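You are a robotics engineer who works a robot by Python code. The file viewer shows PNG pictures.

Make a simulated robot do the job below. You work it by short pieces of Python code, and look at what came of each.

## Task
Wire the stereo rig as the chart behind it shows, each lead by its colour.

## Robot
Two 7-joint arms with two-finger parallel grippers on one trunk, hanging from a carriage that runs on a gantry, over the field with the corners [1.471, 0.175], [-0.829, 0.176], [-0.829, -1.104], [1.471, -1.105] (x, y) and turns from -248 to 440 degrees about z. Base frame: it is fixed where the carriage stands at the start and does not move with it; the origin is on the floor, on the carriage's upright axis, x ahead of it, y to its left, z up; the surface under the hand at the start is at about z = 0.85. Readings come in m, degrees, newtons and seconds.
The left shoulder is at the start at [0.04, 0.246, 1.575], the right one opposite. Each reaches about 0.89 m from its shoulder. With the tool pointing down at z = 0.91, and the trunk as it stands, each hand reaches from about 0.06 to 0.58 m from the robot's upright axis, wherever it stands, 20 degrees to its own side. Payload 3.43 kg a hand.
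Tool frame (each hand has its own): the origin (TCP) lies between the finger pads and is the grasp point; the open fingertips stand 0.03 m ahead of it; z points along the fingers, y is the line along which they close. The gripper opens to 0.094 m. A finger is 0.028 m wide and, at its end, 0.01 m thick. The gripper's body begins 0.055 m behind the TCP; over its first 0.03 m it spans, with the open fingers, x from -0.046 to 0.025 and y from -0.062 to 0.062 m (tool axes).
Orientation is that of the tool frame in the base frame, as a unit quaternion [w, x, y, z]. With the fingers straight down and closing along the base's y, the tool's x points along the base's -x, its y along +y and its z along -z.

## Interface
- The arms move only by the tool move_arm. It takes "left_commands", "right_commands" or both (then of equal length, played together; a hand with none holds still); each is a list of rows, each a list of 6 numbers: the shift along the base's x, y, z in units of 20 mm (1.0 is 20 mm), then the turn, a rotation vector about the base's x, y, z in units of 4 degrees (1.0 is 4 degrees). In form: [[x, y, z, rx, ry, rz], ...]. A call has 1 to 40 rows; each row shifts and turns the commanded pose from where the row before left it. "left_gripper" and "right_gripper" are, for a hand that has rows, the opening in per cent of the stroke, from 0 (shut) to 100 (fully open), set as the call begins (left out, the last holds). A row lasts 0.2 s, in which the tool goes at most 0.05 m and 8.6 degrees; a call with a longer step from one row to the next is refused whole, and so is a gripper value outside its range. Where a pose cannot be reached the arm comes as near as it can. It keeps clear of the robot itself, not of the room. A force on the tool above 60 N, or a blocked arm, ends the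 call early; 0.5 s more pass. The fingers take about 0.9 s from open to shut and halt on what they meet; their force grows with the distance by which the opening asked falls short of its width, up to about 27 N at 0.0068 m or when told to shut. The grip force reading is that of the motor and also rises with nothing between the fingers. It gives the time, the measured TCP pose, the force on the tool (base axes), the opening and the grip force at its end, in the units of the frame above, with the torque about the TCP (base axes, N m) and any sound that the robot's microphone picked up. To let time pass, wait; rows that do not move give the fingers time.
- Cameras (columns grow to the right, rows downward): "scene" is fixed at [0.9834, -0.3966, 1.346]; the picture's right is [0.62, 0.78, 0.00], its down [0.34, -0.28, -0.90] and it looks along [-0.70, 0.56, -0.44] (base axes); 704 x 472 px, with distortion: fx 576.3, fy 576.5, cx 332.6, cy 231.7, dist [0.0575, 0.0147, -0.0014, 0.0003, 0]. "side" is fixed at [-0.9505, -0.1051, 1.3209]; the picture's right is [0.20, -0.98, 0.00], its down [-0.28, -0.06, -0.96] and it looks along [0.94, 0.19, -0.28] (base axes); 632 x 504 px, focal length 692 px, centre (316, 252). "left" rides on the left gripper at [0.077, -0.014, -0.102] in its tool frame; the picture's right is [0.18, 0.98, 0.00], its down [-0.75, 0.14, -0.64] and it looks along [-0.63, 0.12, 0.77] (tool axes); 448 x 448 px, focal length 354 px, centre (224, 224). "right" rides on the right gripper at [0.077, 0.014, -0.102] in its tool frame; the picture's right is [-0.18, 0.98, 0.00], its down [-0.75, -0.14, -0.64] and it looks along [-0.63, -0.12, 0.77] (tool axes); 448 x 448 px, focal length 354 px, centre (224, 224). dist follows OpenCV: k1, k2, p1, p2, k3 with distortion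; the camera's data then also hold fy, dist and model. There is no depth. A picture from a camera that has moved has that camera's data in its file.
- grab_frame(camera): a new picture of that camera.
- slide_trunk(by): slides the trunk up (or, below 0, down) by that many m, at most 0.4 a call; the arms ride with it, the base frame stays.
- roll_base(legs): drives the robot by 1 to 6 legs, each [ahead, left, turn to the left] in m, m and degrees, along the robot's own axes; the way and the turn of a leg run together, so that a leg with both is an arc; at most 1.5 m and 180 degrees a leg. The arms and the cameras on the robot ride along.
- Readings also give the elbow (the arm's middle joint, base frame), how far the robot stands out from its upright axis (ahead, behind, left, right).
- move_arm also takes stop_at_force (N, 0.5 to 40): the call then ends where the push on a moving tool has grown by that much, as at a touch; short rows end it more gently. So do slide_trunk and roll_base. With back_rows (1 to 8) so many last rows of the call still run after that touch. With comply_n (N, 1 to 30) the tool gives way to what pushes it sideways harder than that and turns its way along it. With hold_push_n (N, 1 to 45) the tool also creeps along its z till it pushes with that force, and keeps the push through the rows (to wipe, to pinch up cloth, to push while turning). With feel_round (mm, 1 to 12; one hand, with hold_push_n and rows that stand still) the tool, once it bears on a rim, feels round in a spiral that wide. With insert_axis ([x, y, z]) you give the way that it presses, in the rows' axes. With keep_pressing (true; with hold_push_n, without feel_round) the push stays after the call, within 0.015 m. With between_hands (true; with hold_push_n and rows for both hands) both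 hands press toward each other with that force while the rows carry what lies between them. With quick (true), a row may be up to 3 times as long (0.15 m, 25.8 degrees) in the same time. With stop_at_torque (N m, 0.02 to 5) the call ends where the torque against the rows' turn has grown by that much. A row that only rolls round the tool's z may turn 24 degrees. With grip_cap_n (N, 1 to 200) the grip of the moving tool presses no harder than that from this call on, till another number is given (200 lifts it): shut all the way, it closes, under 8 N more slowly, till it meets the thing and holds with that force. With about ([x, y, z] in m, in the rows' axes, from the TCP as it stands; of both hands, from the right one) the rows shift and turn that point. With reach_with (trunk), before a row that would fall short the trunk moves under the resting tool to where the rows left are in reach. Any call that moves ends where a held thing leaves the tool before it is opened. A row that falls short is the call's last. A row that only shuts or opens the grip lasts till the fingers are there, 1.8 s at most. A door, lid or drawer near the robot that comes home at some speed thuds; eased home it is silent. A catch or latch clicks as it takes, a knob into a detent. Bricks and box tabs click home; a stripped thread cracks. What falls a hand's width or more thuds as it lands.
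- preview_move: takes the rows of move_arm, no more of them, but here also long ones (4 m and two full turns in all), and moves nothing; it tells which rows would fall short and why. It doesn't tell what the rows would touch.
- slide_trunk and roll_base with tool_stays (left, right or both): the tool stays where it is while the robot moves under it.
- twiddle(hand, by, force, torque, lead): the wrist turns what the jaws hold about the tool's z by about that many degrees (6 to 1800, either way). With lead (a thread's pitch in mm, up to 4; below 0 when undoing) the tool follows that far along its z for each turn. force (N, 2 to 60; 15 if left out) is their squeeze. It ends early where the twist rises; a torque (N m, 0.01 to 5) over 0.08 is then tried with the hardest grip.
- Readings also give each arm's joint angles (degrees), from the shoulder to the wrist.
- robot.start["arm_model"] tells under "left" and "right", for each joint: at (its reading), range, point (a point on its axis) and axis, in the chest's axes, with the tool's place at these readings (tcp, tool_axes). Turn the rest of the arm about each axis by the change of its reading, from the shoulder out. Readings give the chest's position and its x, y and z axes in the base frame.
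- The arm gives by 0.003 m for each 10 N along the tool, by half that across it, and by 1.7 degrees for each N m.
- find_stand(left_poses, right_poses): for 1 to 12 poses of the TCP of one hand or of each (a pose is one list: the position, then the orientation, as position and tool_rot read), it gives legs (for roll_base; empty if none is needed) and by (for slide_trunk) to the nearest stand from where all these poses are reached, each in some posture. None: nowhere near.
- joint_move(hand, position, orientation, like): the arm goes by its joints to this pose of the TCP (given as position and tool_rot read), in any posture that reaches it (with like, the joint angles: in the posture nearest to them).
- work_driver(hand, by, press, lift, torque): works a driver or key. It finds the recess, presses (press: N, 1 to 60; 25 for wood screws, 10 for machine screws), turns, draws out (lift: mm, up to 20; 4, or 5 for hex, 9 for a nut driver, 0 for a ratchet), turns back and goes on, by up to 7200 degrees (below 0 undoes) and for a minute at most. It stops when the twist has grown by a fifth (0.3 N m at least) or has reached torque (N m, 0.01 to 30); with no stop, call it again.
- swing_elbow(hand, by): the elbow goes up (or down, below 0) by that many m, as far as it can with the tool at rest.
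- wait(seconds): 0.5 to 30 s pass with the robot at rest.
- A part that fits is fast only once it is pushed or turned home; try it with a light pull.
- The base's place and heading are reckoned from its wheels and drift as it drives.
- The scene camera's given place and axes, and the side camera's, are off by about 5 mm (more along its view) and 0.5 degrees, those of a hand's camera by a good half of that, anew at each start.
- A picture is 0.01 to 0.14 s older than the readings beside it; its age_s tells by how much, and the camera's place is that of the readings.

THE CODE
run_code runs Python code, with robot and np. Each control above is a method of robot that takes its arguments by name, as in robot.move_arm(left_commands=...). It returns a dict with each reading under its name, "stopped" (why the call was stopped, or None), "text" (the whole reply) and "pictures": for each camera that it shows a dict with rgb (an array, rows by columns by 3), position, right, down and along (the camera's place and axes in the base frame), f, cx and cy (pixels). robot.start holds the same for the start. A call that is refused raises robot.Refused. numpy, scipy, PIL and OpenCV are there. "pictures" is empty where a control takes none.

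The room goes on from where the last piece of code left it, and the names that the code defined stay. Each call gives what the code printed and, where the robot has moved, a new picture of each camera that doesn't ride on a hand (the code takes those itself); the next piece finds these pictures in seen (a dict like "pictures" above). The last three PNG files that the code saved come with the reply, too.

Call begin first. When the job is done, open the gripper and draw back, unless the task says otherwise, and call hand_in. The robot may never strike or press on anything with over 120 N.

Request:
begin()

```text
The code runs in /workdir/runs/start0.
clock: 0.0
left_position: [0.338, 0.3891, 1.1043]
left_tool_rot: [0.0, 0.0, 1.0, 0.0]
left_wrist_force: [0.3, 0.3, -0.2]
left_wrist_torque: [-0.01, 0.03, 0.0]
left_finger_gap: 0.0939
left_grip_force: 0.0
left_joint angles: [-9.4, -3.3, 23.8, 114.1, 3.5, -104.2, -27.4]
left_elbow: [0.0138, 0.2388, 1.238]
right_position: [0.4621, 0.0284, 1.1673]
right_tool_rot: [0.0, 0.001, 1.0, -0.001]
right_wrist_force: [0.3, -0.5, -0.1]
right_wrist_torque: [0.0, 0.04, -0.02]
right_finger_gap: 0.094
right_grip_force: 0.1
right_joint angles: [20.2, -8.9, -37.3, 87.1, 16.6, -109.2, 22.1]
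right_elbow: [0.1794, -0.1727, 1.2716]
trunk travel left (down, up): [-0.728, 0.053]
robot x, y, heading: [-0.0046, -0.0008, -0.2]
stands out: [0.513, 0.094, 0.451, 0.312]
chest position: [-0.0007, 0.0006, 1.5759]
chest axes: [[1.0, 0.0, 0.0], [0.0, 1.0, 0.0], [0.0, 0.0, 1.0]]
at 0 s; pictures: scene, side
```

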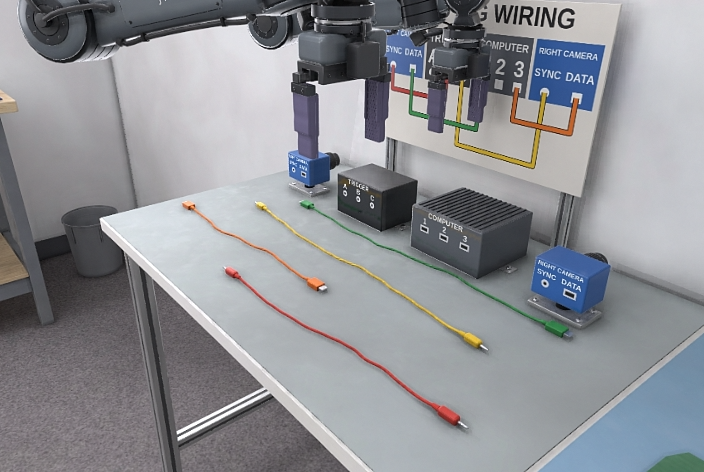

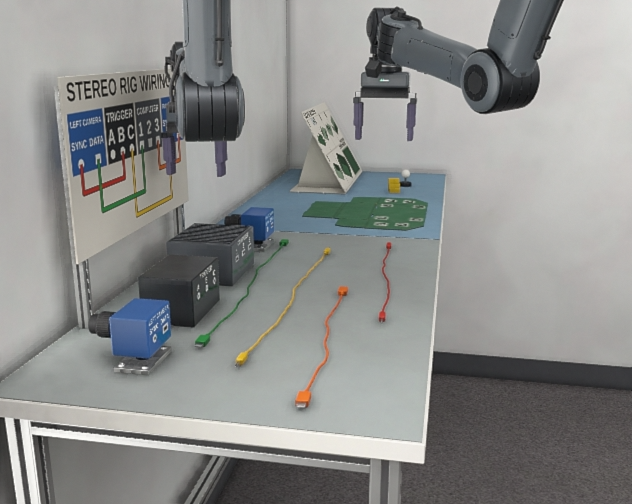

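```python
from PIL import Image
import json
print({k:v for k,v in robot.start.items() if k not in('pictures','text')})
for c in ['left','right']:
    r=robot.grab_frame(camera=c)
    p=r['pictures'][c]
    print({k:v for k,v in p.items() if k!='rgb'})
    Image.fromarray(p['rgb']).resize((896,896),Image.LANCZOS).save(c+'.png')
p=robot.start['pictures']['scene']
print({k:v for k,v in p.items() if k!='rgb'})
Image.fromarray(p['rgb']).resize((704*2,472*2),Image.LANCZOS).save('scene.png')
```

```text
{'stopped': None, 'clock': 0.0, 'left_position': [0.338, 0.3891, 1.1043], 'left_tool_rot': [0.0, 0.0, 1.0, 0.0], 'left_wrist_force': [0.3, 0.3, -0.2], 'left_wrist_torque': [-0.01, 0.03, 0.0], 'left_finger_gap': 0.0939, 'left_grip_force': 0.0, 'left_joint angles': [-9.4, -3.3, 23.8, 114.1, 3.5, -104.2, -27.4], 'left_elbow': [0.0138, 0.2388, 1.238], 'right_position': [0.4621, 0.0284, 1.1673], 'right_tool_rot': [0.0, 0.001, 1.0, -0.001], 'right_wrist_force': [0.3, -0.5, -0.1], 'right_wrist_torque': [0.0, 0.04, -0.02], 'right_finger_gap': 0.094, 'right_grip_force': 0.1, 'right_joint angles': [20.2, -8.9, -37.3, 87.1, 16.6, -109.2, 22.1], 'right_elbow': [0.1794, -0.1727, 1.2716], 'trunk travel left (down, up)': [-0.728, 0.053], 'robot x, y, heading': [-0.0046, -0.0008, -0.2], 'stands out': [0.513, 0.094, 0.451, 0.312], 'chest position': [-0.0007, 0.0006, 1.5759], 'chest axes': [[1.0, 0.0, 0.0], [0.0, 1.0, 0.0], [0.0, 0.0, 1.0]], 'arm_model': {'left': {'at': [-9.42, -3.25, 23.82, 114.08, 3.47, -104.18, -27.39], 'range': [[-66.0, 170.0], [-23.0, 147.0], [-147.0, 147.0], [2.0, 144.0], [-84.0, 84.0], [-115.0, 115.0], [-172.0, 172.0]], 'point': [[0.04, 0.1732, 0.0], [0.04, 0.2462, 0.0], [0.0234, 0.2404, -0.1001], [0.0128, 0.2396, -0.3391], [0.2707, 0.3538, -0.3001], [0.3379, 0.3887, -0.281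], [0.3379, 0.3887, -0.336]], 'axis': [[0.0, -1.0, 0.0], [0.9865, 0.0, -0.1636], [0.1634, 0.0567, 0.9849], [0.4069, -0.9133, -0.0149], [-0.2176, -0.1127, 0.9695], [0.4599, -0.888, 0.0], [0.0, 0.0, 1.0]], 'slides': [False, False, False, False, False, False, False], 'tcp': [0.3379, 0.3887, -0.471], 'tool_axes': [[-1.0, 0.0001, 0.0], [0.0001, 1.0, 0.0], [0.0, 0.0, -1.0]]}, 'right': {'at': [20.19, -8.86, -37.32, 87.12, 16.64, -109.2, 22.12], 'range': [[-66.0, 170.0], [-23.0, 147.0], [-147.0, 147.0], [2.0, 144.0], [-84.0, 84.0], [-115.0, 115.0], [-172.0, 172.0]], 'point': [[0.04, -0.1732, 0.0], [0.04, -0.2462, 0.0], [0.0747, -0.2305, -0.0942], [0.1778, -0.1752, -0.3028], [0.3941, 0.0002, -0.2432], [0.4625, 0.028, -0.2175], [0.4625, 0.028, -0.2725]], 'axis': [[0.0, -1.0, 0.0], [-0.9386, 0.0, -0.3451], [0.341, 0.1541, -0.9274], [0.6113, -0.7857, 0.0942], [0.3047, 0.1239, -0.9444], [0.3766, -0.9264, 0.0], [0.0001, 0.0, -1.0]], 'slides': [False, False, False, False, False, False, False], 'tcp': [0.4625, 0.028, -0.4075], 'tool_axes': [[-1.0, 0.0, -0.0001], [0.0, 1.0, 0.0], [0.0001, 0.0, -1.0]]}}}
{'position': array([0.2617, 0.3745, 1.2056]), 'right': array([-1.847e-01,  9.828e-01,  5.000e-04]), 'down': array([0.7542, 0.1414, 0.6412]), 'along': array([ 0.6301,  0.1189, -0.7673]), 'f': 353.7, 'cx': 224.0, 'cy': 224.0, 'age_s': 0.032}
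{'position': array([0.3859, 0.0429, 1.2691]), 'right': array([1.853e-01, 9.827e-01, 1.000e-04]), 'down': array([ 0.7527, -0.142 ,  0.6429]), 'along': array([ 0.6317, -0.1191, -0.766 ]), 'f': 353.7, 'cx': 224.0, 'cy': 224.0, 'age_s': 0.044}
{'position': array([ 0.9834, -0.3966,  1.346 ]), 'right': array([0.6245, 0.7811, 0.    ]), 'down': array([ 0.3442, -0.2752, -0.8976]), 'along': array([-0.7011,  0.5606, -0.4407]), 'f': 576.3, 'cx': 332.6, 'cy': 231.7, 'fy': 576.5, 'dist': array([ 0.0575,  0.0147, -0.0014,  0.0003,  0.    ]), 'model': 'radial', 'age_s': 0.049}
at 0 s; pictures: left.png, right.png, scene.png
```

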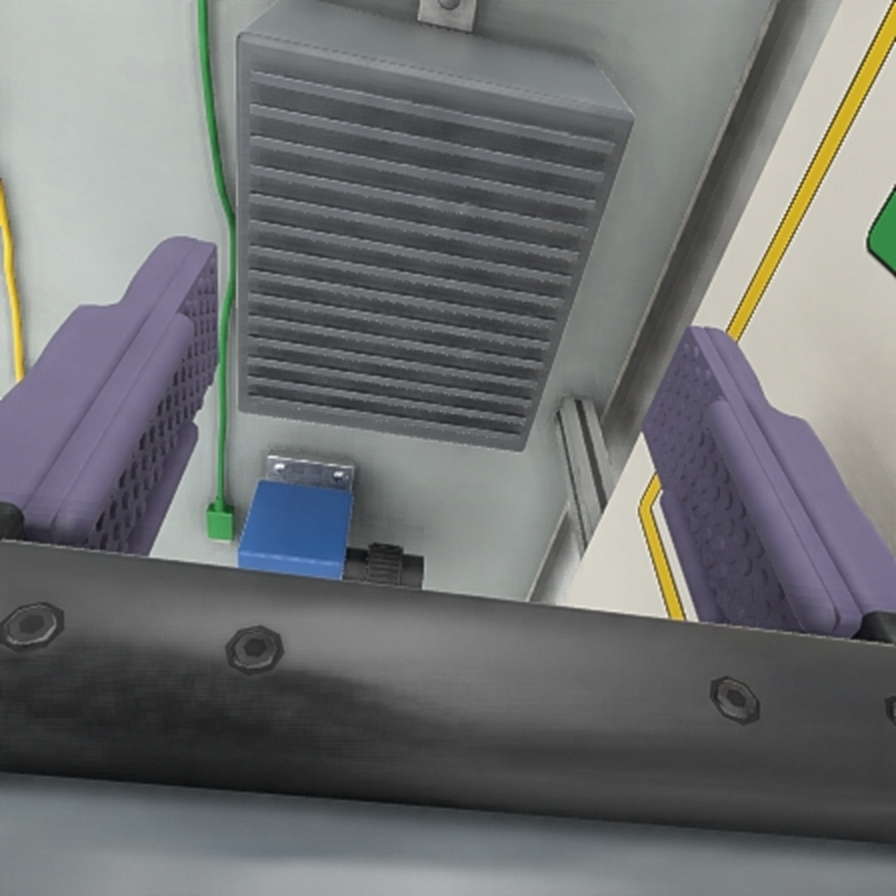

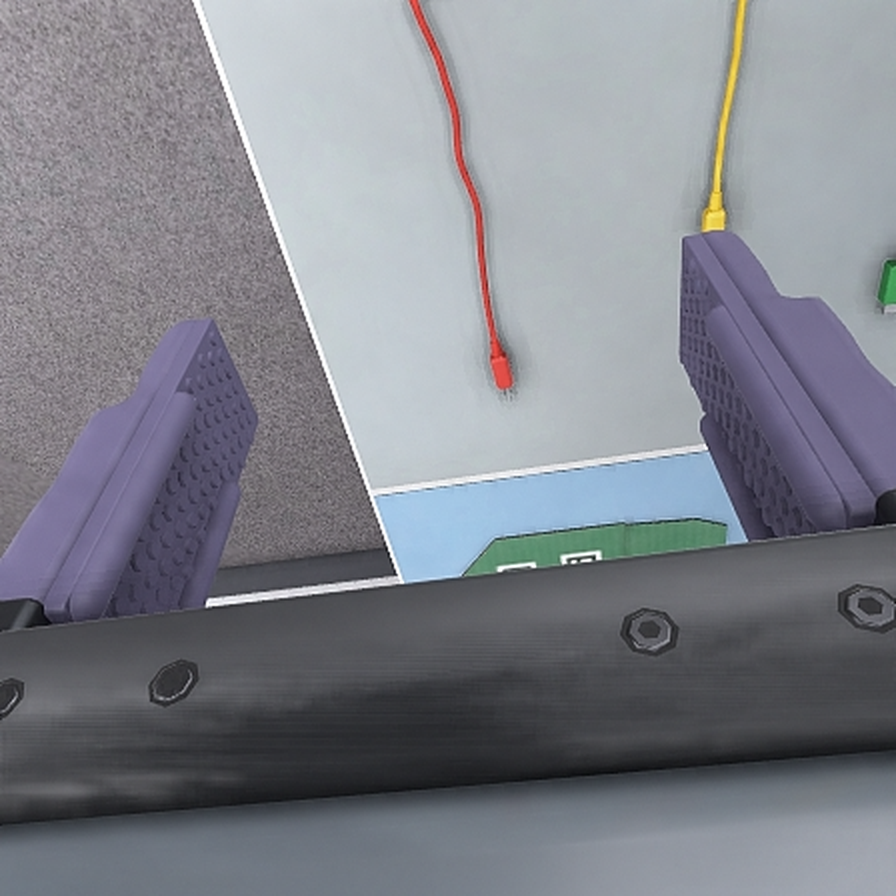

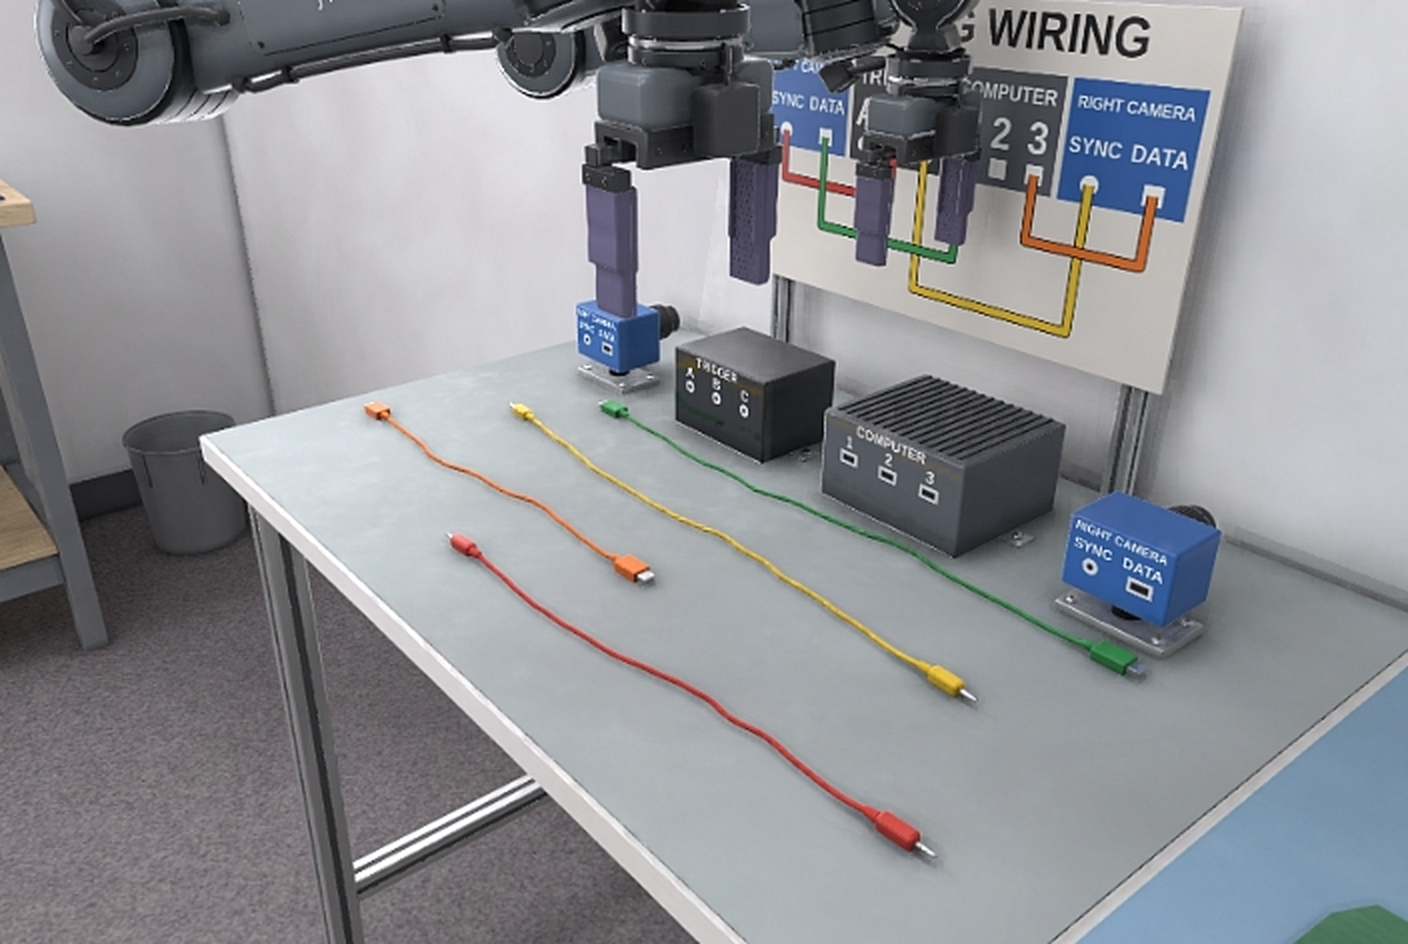

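```python
import cv2
from scipy.spatial.transform import Rotation as Rot
np.set_printoptions(precision=4,suppress=True,linewidth=150)
def ray(p,u,v):
    if 'dist' in p and p['dist'] is not None:
        K=np.array([[p['f'],0,p['cx']],[0,p.get('fy',p['f']),p['cy']],[0,0,1]])
        x,y=cv2.undistortPoints(np.array([[[u,v]]],float),K,np.array(p['dist']))[0,0]
    else:
        x,y=(u-p['cx'])/p['f'],(v-p['cy'])/p['f']
    d=x*np.array(p['right'])+y*np.array(p['down'])+np.array(p['along'])
    return np.array(p['position']),d/np.linalg.norm(d)
def onplane(p,u,v,ax,val):
    o,d=ray(p,u,v); return o+d*(val-o[ax])/d[ax]
def tri(*obs):
    A=np.zeros((3,3));b=np.zeros(3);rs=[]
    for p,u,v in obs:
        o,d=ray(p,u,v);M=np.eye(3)-np.outer(d,d);A+=M;b+=M@o;rs.append((o,M))
    x=np.linalg.solve(A,b)
    return x,np.array([np.linalg.norm(M@(x-o)) for o,M in rs])
def proj(p,X):
    X=np.array(X,float)-p['position']
    x,y,z=X@p['right'],X@p['down'],X@p['along']
    x/=z;y/=z
    if 'dist' in p and p['dist'] is not None:
        k1,k2,p1,p2,k3=p['dist'];r2=x*x+y*y;k=1+k1*r2+k2*r2*r2+k3*r2**3
        x,y=x*k+2*p1*x*y+p2*(r2+2*x*x),y*k+p1*(r2+2*y*y)+2*p2*x*y
    return np.array([p['cx']+p['f']*x,p['cy']+p.get('fy',p['f'])*y])
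S0=robot.start['pictures']['scene'];D0=robot.start['pictures']['side']
for n,a,b in [('orangeL',(188,205),(303,400)),('orangeR',(316,284),(343,291)),('yelL',(261,205),(242,359)),('yelR',(473,340),(327,251)),('greL',(307,204),(202,341)),('greR',(556,329),(284,243)),('redL',(232,272),(382,316)),('redR',(449,415),(389,245)),('corner',(100,219),(423,444)),('Lsync',(293,170),(154,339)),('Ldata',(304,174),(165,329))]:
    print(n,*tri((S0,*a),(D0,*b)))
Image.fromarray(D0['rgb']).crop((40,60,220,280)).resize((900,1100),Image.LANCZOS).save('a.png')
```

```text
orangeL [-0.1068  0.0785  0.849 ] [0.0035 0.0035]
orangeR [0.3322 0.0926 0.8539] [0.004 0.004]
yelL [-0.0041  0.1984  0.8522] [0.0037 0.0037]
yelR [0.5908 0.1722 0.8567] [0.0048 0.0048]
greL [0.0489 0.283  0.8511] [0.0051 0.0051]
greR [0.6448 0.2899 0.8543] [0.0052 0.0052]
redL [0.2143 0.0029 0.8547] [0.0032 0.0032]
redR [0.6676 0.0334 0.8585] [0.0043 0.0043]
corner [-0.169  -0.0891  0.8397] [0.0019 0.0019]
Lsync [-0.0522  0.3192  0.8935] [0.0065 0.0065]
Ldata [-0.0115  0.3198  0.8942] [0.005 0.005]
at 0 s; pictures: a.png
```

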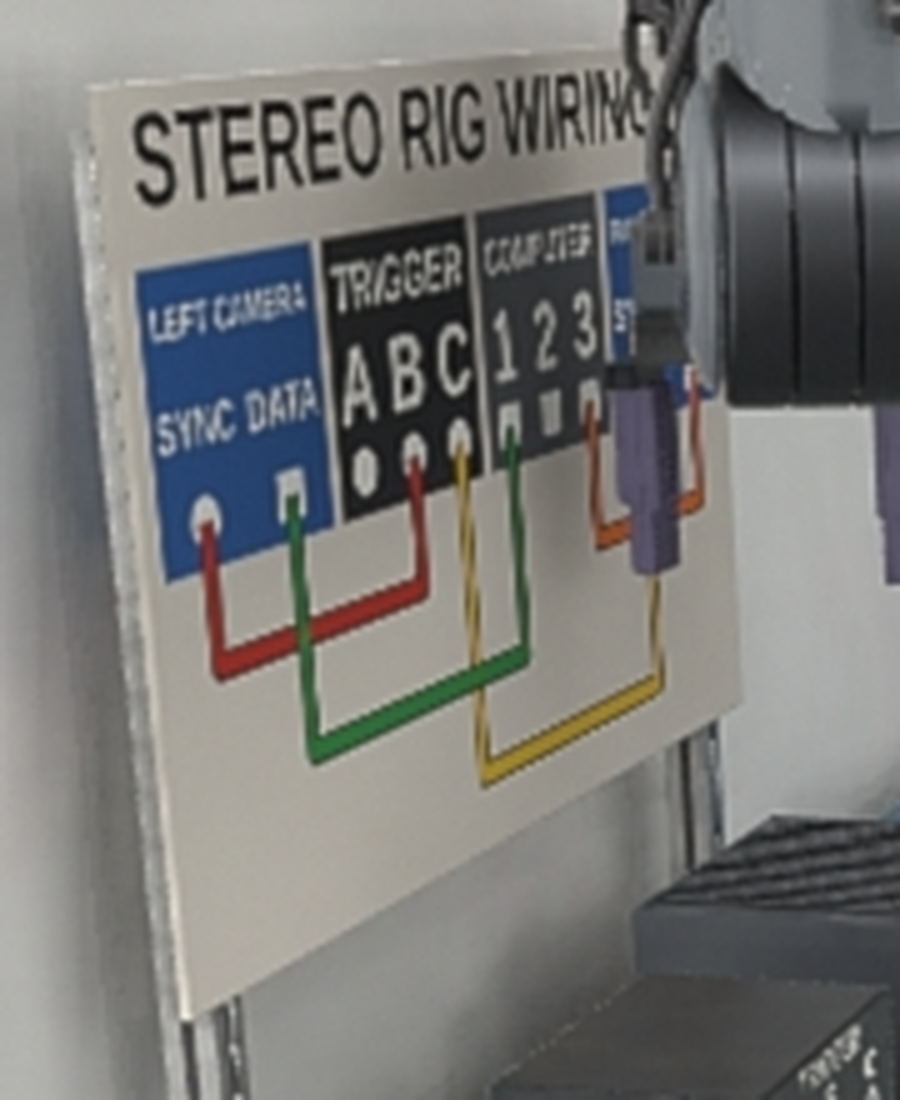

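```python
def brief(r):
    for k in ['stopped','clock','left_position','left_tool_rot','left_wrist_force','left_finger_gap','left_joint angles','right_position','right_tool_rot','right_wrist_force','right_finger_gap','right_joint angles','robot x, y, heading','chest position']:
        print(k,r.get(k))
r=robot.roll_base(legs=[[0.28,-0.3,0],[0,0,90]])
print(r['text'])
```

```text
clock: 6.4
left_position: [-0.1064, 0.0411, 1.1035]
left_tool_rot: [0.0, -0.704, 0.711, 0.001]
left_wrist_force: [-0.1, 0.2, -0.7]
left_wrist_torque: [0.0, 0.03, -0.01]
left_finger_gap: 0.0939
left_grip_force: 0.0
left_joint angles: [-9.4, -3.3, 23.8, 114.1, 3.5, -104.2, -27.4]
left_elbow: [0.0421, -0.2846, 1.2374]
right_position: [0.2561, 0.1639, 1.1673]
right_tool_rot: [0.0, -0.704, 0.711, 0.0]
right_wrist_force: [0.0, 0.4, 0.5]
right_wrist_torque: [-0.01, -0.02, 0.0]
right_finger_gap: 0.094
right_grip_force: 0.1
right_joint angles: [20.2, -8.9, -37.3, 87.1, 16.6, -109.2, 22.1]
right_elbow: [0.456, -0.1223, 1.2716]
trunk travel left (down, up): [-0.728, 0.053]
robot x, y, heading: [0.2791, -0.2982, 89.5]
stands out: [0.513, 0.094, 0.451, 0.312]
chest position: [0.2795, -0.2996, 1.5749]
chest axes: [[0.008, 1.0, 0.0], [-1.0, 0.008, -0.0001], [-0.0001, 0.0, 1.0]]
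at 6 s; pictures: scene, side
```

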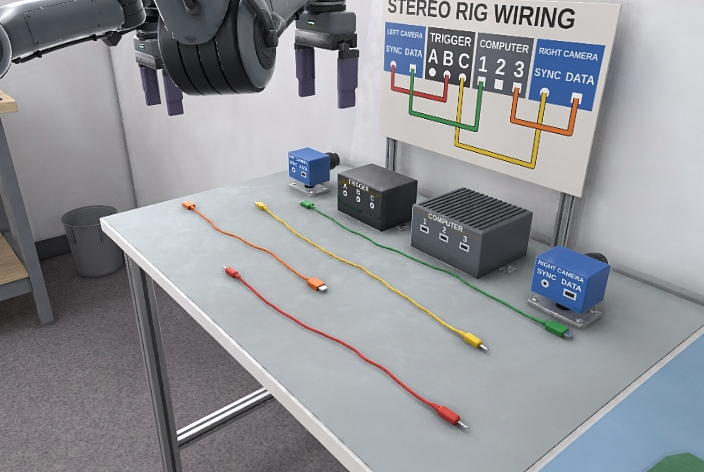

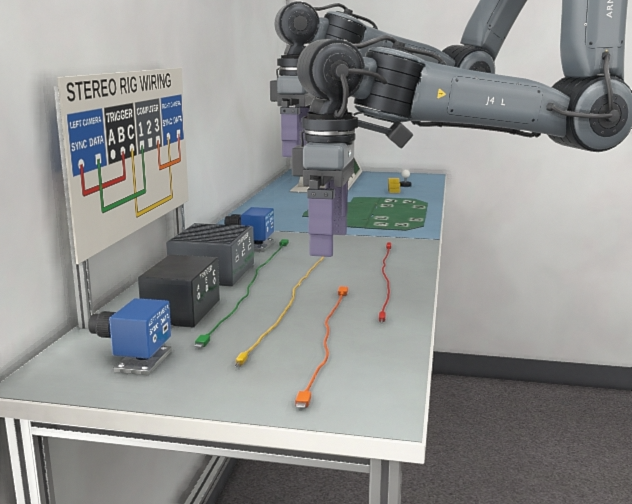

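```python
ST={}
def upd(r):
    ST.update({k:v for k,v in r.items() if k not in('pictures',)}); return r
def Rq(q): return Rot.from_quat([q[1],q[2],q[3],q[0]])
R_DOWN=Rq([0,0,1,0])
def Ryaw(yaw,pitch=0,roll=0):
    # yaw: heading of the camera's look / plug tip (tool -x); pitch>0: fingers lean toward the heading
    return Rot.from_euler('z',yaw,degrees=True)*Rot.from_euler('x',roll,degrees=True)*Rot.from_euler('y',-pitch,degrees=True)*R_DOWN
def pos(h): return np.array(ST[h+'_position'])
def rot(h): return Rq(ST[h+'_tool_rot'])
def ypr(h):
    e=(rot(h)*R_DOWN.inv()).as_euler('ZXY',degrees=True); return np.array([e[0],-e[2],e[1]])
def rows_to(h,p=None,R=None,step=0.03,astep=7,n=None,p0=None,R0=None):
    p0=pos(h) if p0 is None else np.array(p0); R0=rot(h) if R0 is None else R0
    dp=np.zeros(3) if p is None else np.array(p,float)-p0
    rv=np.zeros(3) if R is None else (R*R0.inv()).as_rotvec(degrees=True)
    if n is None: n=int(max(1,np.ceil(np.linalg.norm(dp)/step),np.ceil(np.linalg.norm(rv)/astep)))
    return [list(np.r_[dp/n/0.02,rv/n/4])]*n
def show(h):
    print(h,'p',pos(h),'ypr',ypr(h).round(1),'F',ST[h+'_wrist_force'],'T',ST[h+'_wrist_torque'],'gap',ST[h+'_finger_gap'],'gf',ST[h+'_grip_force'],'stop',ST['stopped'])
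def extra(r):
    keys=('clock','left_','right_','trunk travel','robot x','stands out','chest ')
    for l in r['text'].split('\n'):
        if l.strip() and not l.startswith(keys): print('  >>',l)
def mv(h,rows,grip=None,quiet=False,**kw):
    a={h+'_commands':[[float(x) for x in r] for r in rows]}
    if grip is not None: a[h+'_gripper']=float(grip)
    r=upd(robot.move_arm(**a,**kw))
    if not quiet: show(h)
    extra(r)
    return r
def go(h,p=None,R=None,step=0.03,astep=7,grip=None,n=None,**kw):
    return mv(h,rows_to(h,p,R,step,astep,n),grip,**kw)
def cam(h):
    r=robot.grab_frame(camera=h); p=dict(r['pictures'][h])
    if h in('left','right'):
        p['tcp']=pos(h).copy();p['R']=rot(h)
    return p
def save(p,name,scale=2,box=None):
    im=Image.fromarray(p['rgb'])
    if box: im=im.crop(box)
    im.resize((int(im.width*scale),int(im.height*scale)),Image.BICUBIC).save(name)
upd(robot.roll_base(legs=[[0.12,0,0]]))
upd(robot.slide_trunk(by=-0.07))
show('left');show('right');print(ST['robot x, y, heading'],ST['chest position'])
r=robot.preview_move(left_commands=rows_to('left',[-0.03,0.26,0.98],Ryaw(90),n=10),right_commands=rows_to('right',[0.38,0.26,0.98],Ryaw(90),n=10))
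print(r['text'])
```

```text
left p [-0.1033  0.1631  1.034 ] ypr [89.4  0.1  0.1] F [0.1, -0.4, -0.7] T [-0.03, -0.03, 0.0] gap 0.0939 gf 0.1 stop None
right p [0.2563 0.2848 1.0966] ypr [89.4 -0.   0. ] F [-0.2, 0.1, 0.6] T [0.03, 0.02, -0.03] gap 0.094 gf 0.1 stop None
[0.2787, -0.1831, 89.4] [0.2813, -0.1782, 1.5056]
every row is in reach
at 9 s; pictures: scene, side
```

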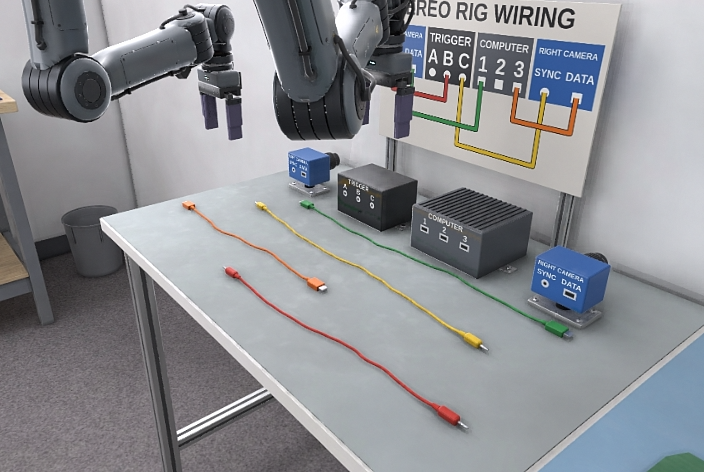

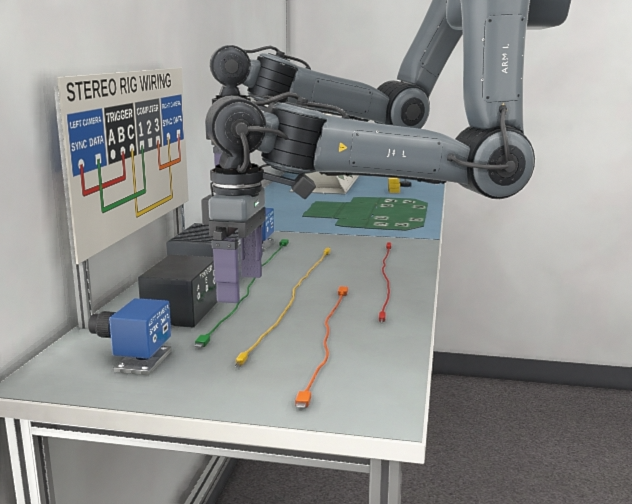

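```python
go('left',[-0.03,0.25,0.94],Ryaw(90))
go('right',[0.37,0.25,1.05],Ryaw(90))
go('right',[0.37,0.25,0.94],Ryaw(90))
V={}
V['L1']=cam('left');V['R1']=cam('right')
save(V['L1'],'a.png');save(V['R1'],'b.png')
```

```text
left p [-0.0321  0.2496  0.9421] ypr [90.2 -0.4  0.1] F [0.0, 0.2, 0.0] T [-0.02, -0.02, -0.05] gap 0.0939 gf 0.0 stop None
  >> left joints allow a turn about the tool's z of: [270.0, -180.0]
right p [0.371  0.2497 1.0517] ypr [90.   0.2  0.2] F [-0.4, 0.4, -0.1] T [0.02, -0.01, 0.0] gap 0.094 gf 0.1 stop None
  >> right joints allow a turn about the tool's z of: [190.0, 0.0]
right p [0.3695 0.2494 0.9389] ypr [90.1 -0.3  0. ] F [0.6, -0.9, 0.5] T [-0.04, -0.04, -0.01] gap 0.094 gf 0.1 stop None
  >> right joints allow a turn about the tool's z of: [100.0, -340.0]
at 13 s; pictures: scene, side, a.png, b.png
```

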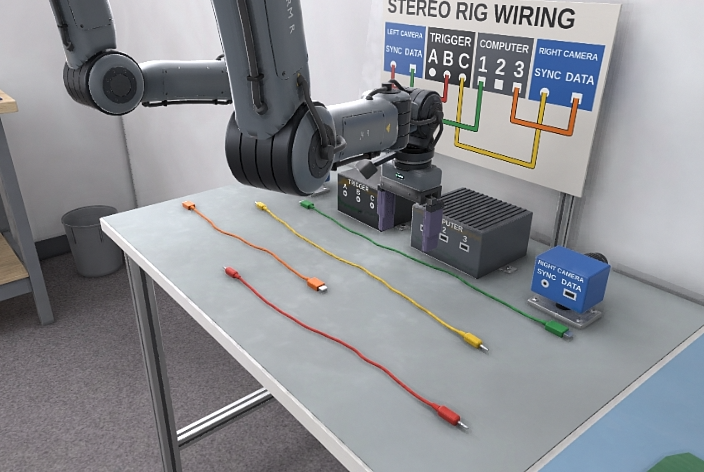

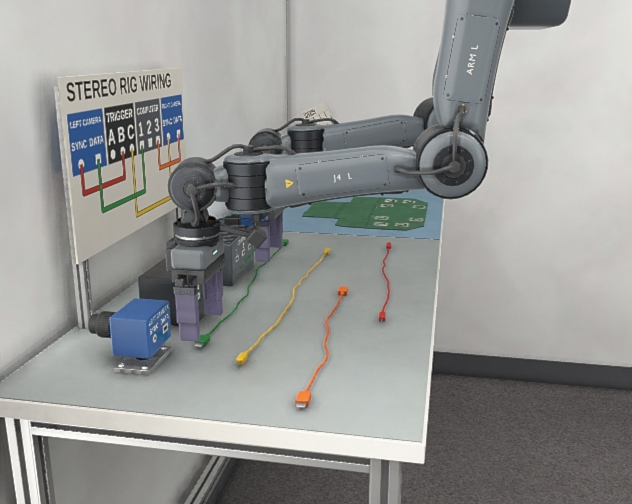

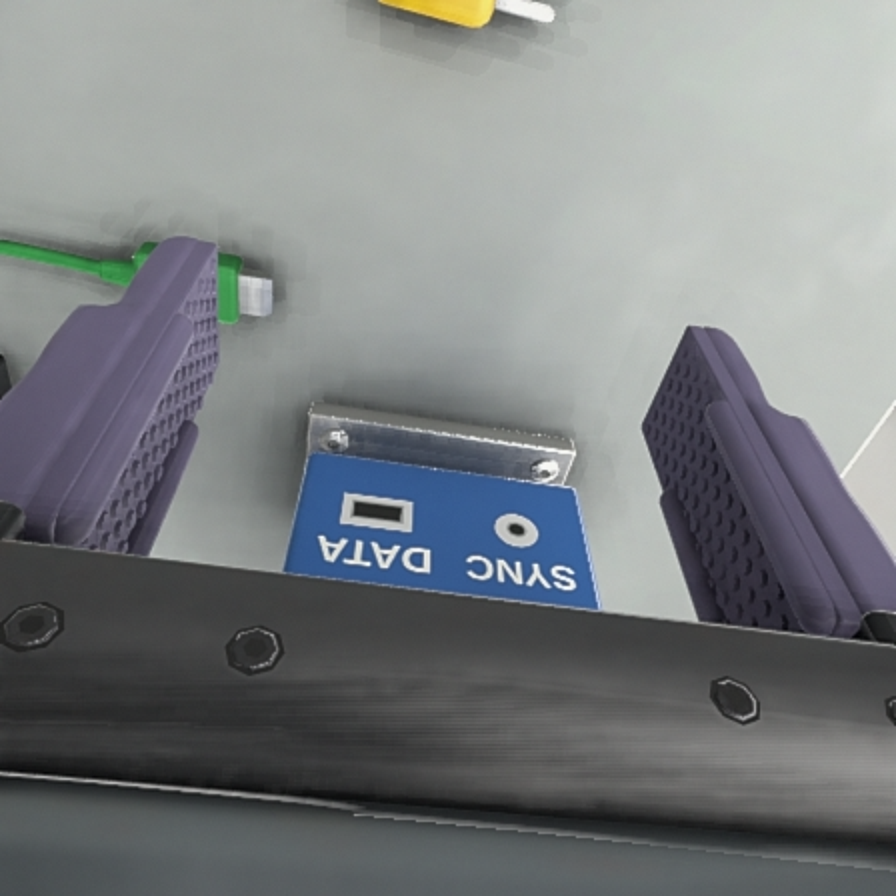

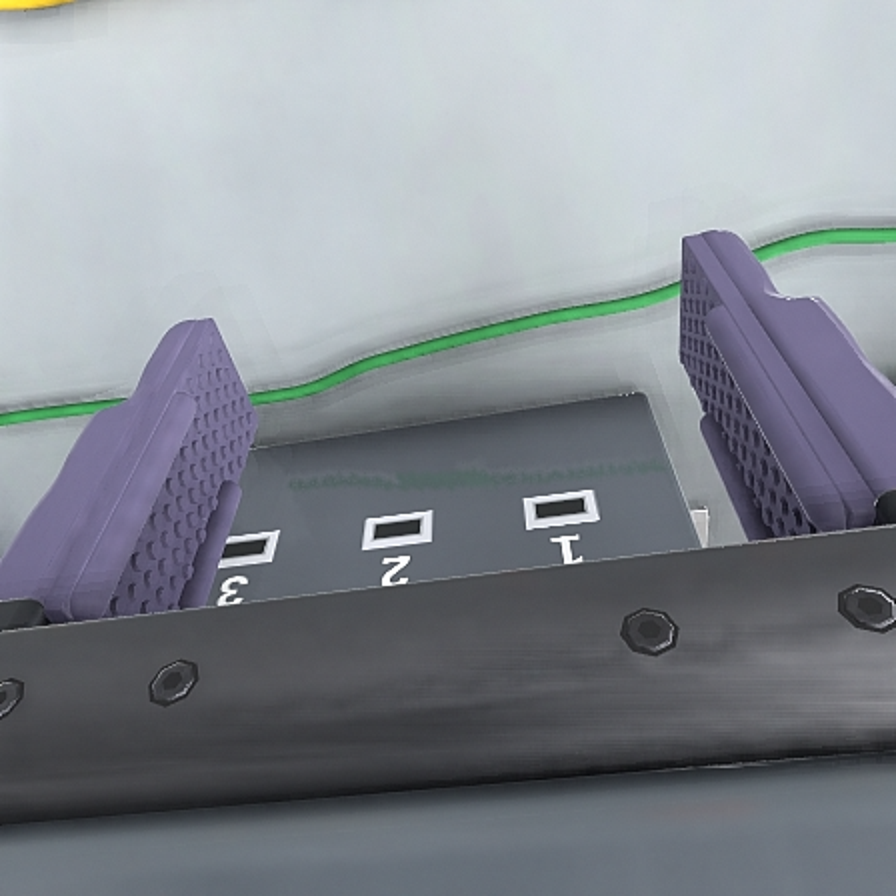

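```python
LV=[V['L1']]
for p_,y_,pi_ in [([-0.03,0.20,0.93],90,25),([-0.06,0.25,0.95],60,10),([0.0,0.25,0.95],120,10),([0.05,0.18,0.96],90,25),([0.15,0.25,0.935],90,0),([0.15,0.20,0.93],90,25),([0.11,0.25,0.95],60,10),([0.19,0.25,0.95],120,10),([0.15,0.27,1.0],90,0)]:
    go('left',p_,Ryaw(y_,pi_),quiet=True); upd(robot.wait(seconds=0.5)); show('left')
    LV.append(cam('left'))
def sheet(ps,name,cols=4,sc=1):
    ims=[p['rgb'] if isinstance(p,dict) else p for p in ps]
    h,w=ims[0].shape[:2];n=len(ims);rows=(n+cols-1)//cols
    S=np.zeros((rows*h,cols*w,3),np.uint8)
    for i,im in enumerate(ims): S[i//cols*h:(i//cols+1)*h,i%cols*w:(i%cols+1)*w]=im
    Image.fromarray(S).resize((int(cols*w*sc),int(rows*h*sc)),Image.BICUBIC).save(name)
sheet(LV,'a.png')
```

```text
>> left joints allow a turn about the tool's z of: [260.0, -10.0]
left p [-0.0293  0.2012  0.9275] ypr [89.9 25.2 -0.2] F [0.0, 0.7, 0.0] T [0.0, -0.01, 0.0] gap 0.0939 gf 0.1 stop None
  >> left joints allow a turn about the tool's z of: [240.0, -190.0]
left p [-0.0588  0.2495  0.9506] ypr [59.8  9.9  0.2] F [-0.5, 0.5, 0.0] T [-0.02, -0.01, 0.02] gap 0.0939 gf 0.1 stop None
  >> left joints allow a turn about the tool's z of: [320.0, -140.0]
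left p [-0.002   0.2501  0.9505] ypr [119.8  10.   -0.1] F [-0.7, -1.4, 0.1] T [0.04, 0.01, -0.01] gap 0.0939 gf 0.0 stop None
  >> left joints allow a turn about the tool's z of: [310.0, -60.0]
left p [0.0498 0.18   0.9583] ypr [90.4 24.9 -0.2] F [0.5, 0.3, 0.2] T [0.0, -0.01, 0.0] gap 0.0939 gf 0.0 stop None
  >> left joints allow a turn about the tool's z of: [340.0, -160.0]
left p [0.1502 0.2494 0.9348] ypr [90.   0.2  0.1] F [0.4, 0.3, 0.0] T [-0.02, 0.02, 0.01] gap 0.0939 gf 0.0 stop None
  >> left joints allow a turn about the tool's z of: [340.0, -90.0]
left p [0.1492 0.2018 0.9304] ypr [89.8 24.6 -0.2] F [0.3, -0.2, 0.5] T [0.01, 0.0, -0.04] gap 0.0939 gf 0.1 stop None
  >> left joints allow a turn about the tool's z of: [300.0, -160.0]
left p [0.1105 0.2498 0.9501] ypr [59.9 10.2  0.1] F [0.0, 0.4, 0.0] T [0.01, -0.02, 0.02] gap 0.0939 gf 0.1 stop None
  >> left joints allow a turn about the tool's z of: [360.0, -150.0]
left p [0.1896 0.2493 0.9519] ypr [120.2  10.   -0.1] F [-0.8, -0.2, -0.9] T [0.01, -0.02, -0.04] gap 0.0939 gf 0.1 stop None
  >> left joints allow a turn about the tool's z of: [130.0, -210.0]
left p [0.15   0.2705 0.9998] ypr [89.9 -0.1  0.2] F [-0.3, 0.4, -0.1] T [-0.01, 0.02, -0.01] gap 0.0939 gf 0.0 stop None
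at 32 s; pictures: scene, side, a.png
```

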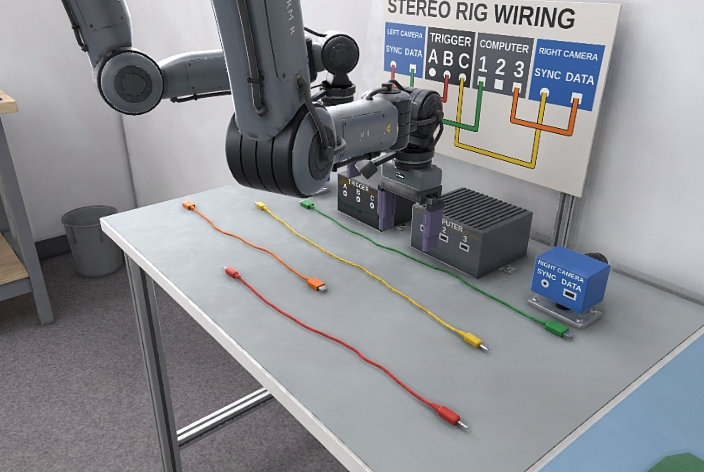

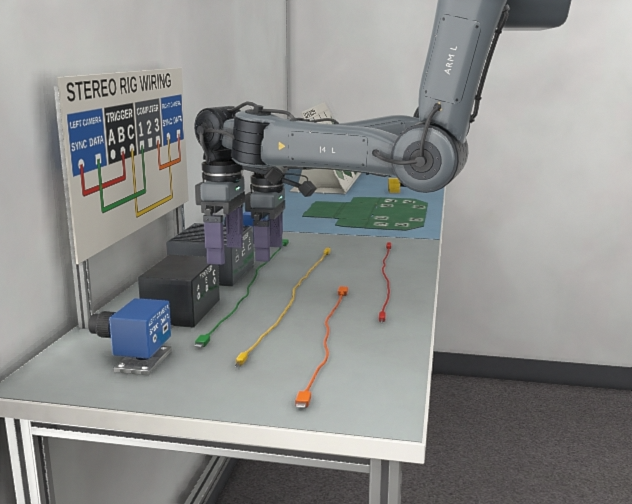

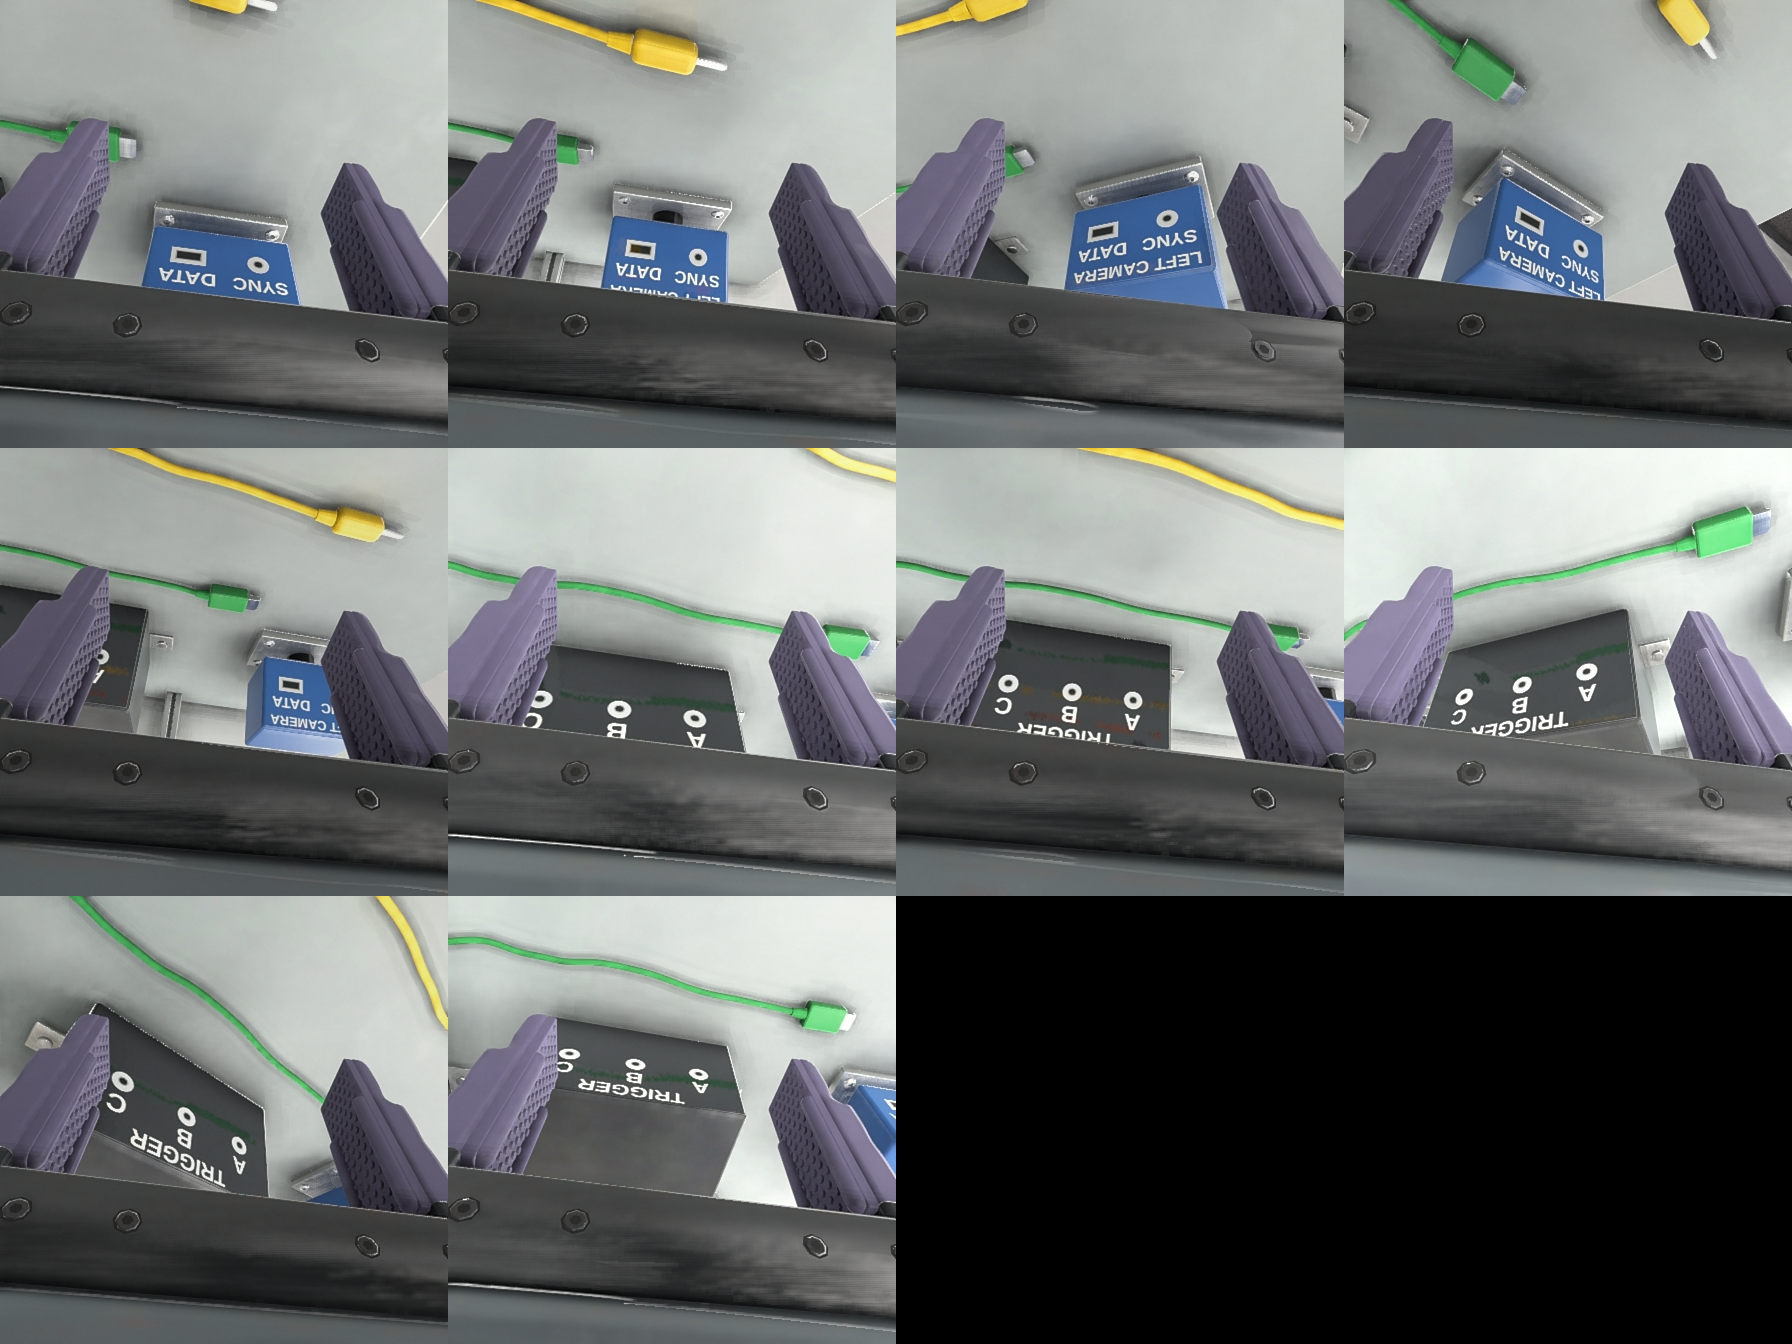

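```python
go('left',[0.05,0.22,1.0],Ryaw(90),quiet=True)
RV=[V['R1']]
for p_,y_,pi_ in [([0.37,0.20,0.93],90,25),([0.33,0.25,0.95],60,10),([0.41,0.25,0.95],120,10),([0.37,0.27,1.0],90,0),([0.49,0.16,0.96],90,25),([0.59,0.25,0.935],90,0),([0.59,0.20,0.93],90,25),([0.55,0.25,0.95],60,10),([0.63,0.25,0.95],120,10),([0.60,0.28,1.0],90,0)]:
    go('right',p_,Ryaw(y_,pi_),quiet=True); upd(robot.wait(seconds=0.5)); show('right')
    RV.append(cam('right'))
sheet(RV,'a.png')
```

```text
>> left joints allow a turn about the tool's z of: [100.0, -220.0]
  >> right joints allow a turn about the tool's z of: [70.0, -350.0]
right p [0.3704 0.1988 0.9312] ypr [89.8 25.2 -0.1] F [0.6, -0.7, 0.6] T [-0.01, 0.02, -0.03] gap 0.094 gf 0.0 stop None
  >> right joints allow a turn about the tool's z of: [40.0, -360.0]
right p [0.3287 0.2525 0.9509] ypr [60.1  9.9  0.1] F [-0.1, -1.2, -0.6] T [-0.02, -0.01, 0.0] gap 0.094 gf 0.1 stop None
  >> right joints allow a turn about the tool's z of: [80.0, -310.0]
right p [0.411  0.2486 0.9495] ypr [119.8   9.8  -0. ] F [-0.1, -0.5, 0.3] T [-0.01, -0.03, 0.02] gap 0.094 gf 0.1 stop None
  >> right joints allow a turn about the tool's z of: [210.0, -190.0]
right p [0.3699 0.2703 1.0005] ypr [90.2  0.1  0.1] F [0.4, 0.1, -0.2] T [0.02, -0.02, 0.04] gap 0.094 gf 0.0 stop None
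  >> right joints allow a turn about the tool's z of: [40.0, -320.0]
right p [0.4898 0.1598 0.9599] ypr [90.3 24.8 -0.2] F [-0.5, 0.6, -0.1] T [0.02, 0.02, 0.0] gap 0.094 gf 0.0 stop None
  >> right joints allow a turn about the tool's z of: [190.0, -270.0]
right p [0.5898 0.2508 0.9347] ypr [89.5  0.2  0.1] F [0.0, -0.6, -0.1] T [0.0, 0.01, 0.03] gap 0.094 gf 0.0 stop None
  >> right joints allow a turn about the tool's z of: [10.0, -260.0]
right p [0.5886 0.2009 0.9297] ypr [90.1 25.1 -0.1] F [-0.3, -0.3, 0.3] T [-0.02, 0.01, -0.01] gap 0.094 gf 0.1 stop None
  >> right joints allow a turn about the tool's z of: [90.0, -320.0]
right p [0.5525 0.248  0.9503] ypr [60.1 10.   0.2] F [0.3, 0.1, 0.3] T [0.02, 0.0, 0.03] gap 0.094 gf 0.0 stop None
  >> right joints allow a turn about the tool's z of: [140.0, -240.0]
right p [0.6269 0.2511 0.9511] ypr [119.9  10.2  -0.4] F [0.0, 0.3, -0.2] T [-0.01, 0.0, -0.03] gap 0.094 gf 0.0 stop None
  >> right joints allow a turn about the tool's z of: [240.0, -220.0]
right p [0.6013 0.2797 1.    ] ypr [90.  -0.3  0. ] F [0.6, -0.2, 0.1] T [0.02, -0.02, 0.01] gap 0.094 gf 0.0 stop None
at 54 s; pictures: scene, side, a.png
```

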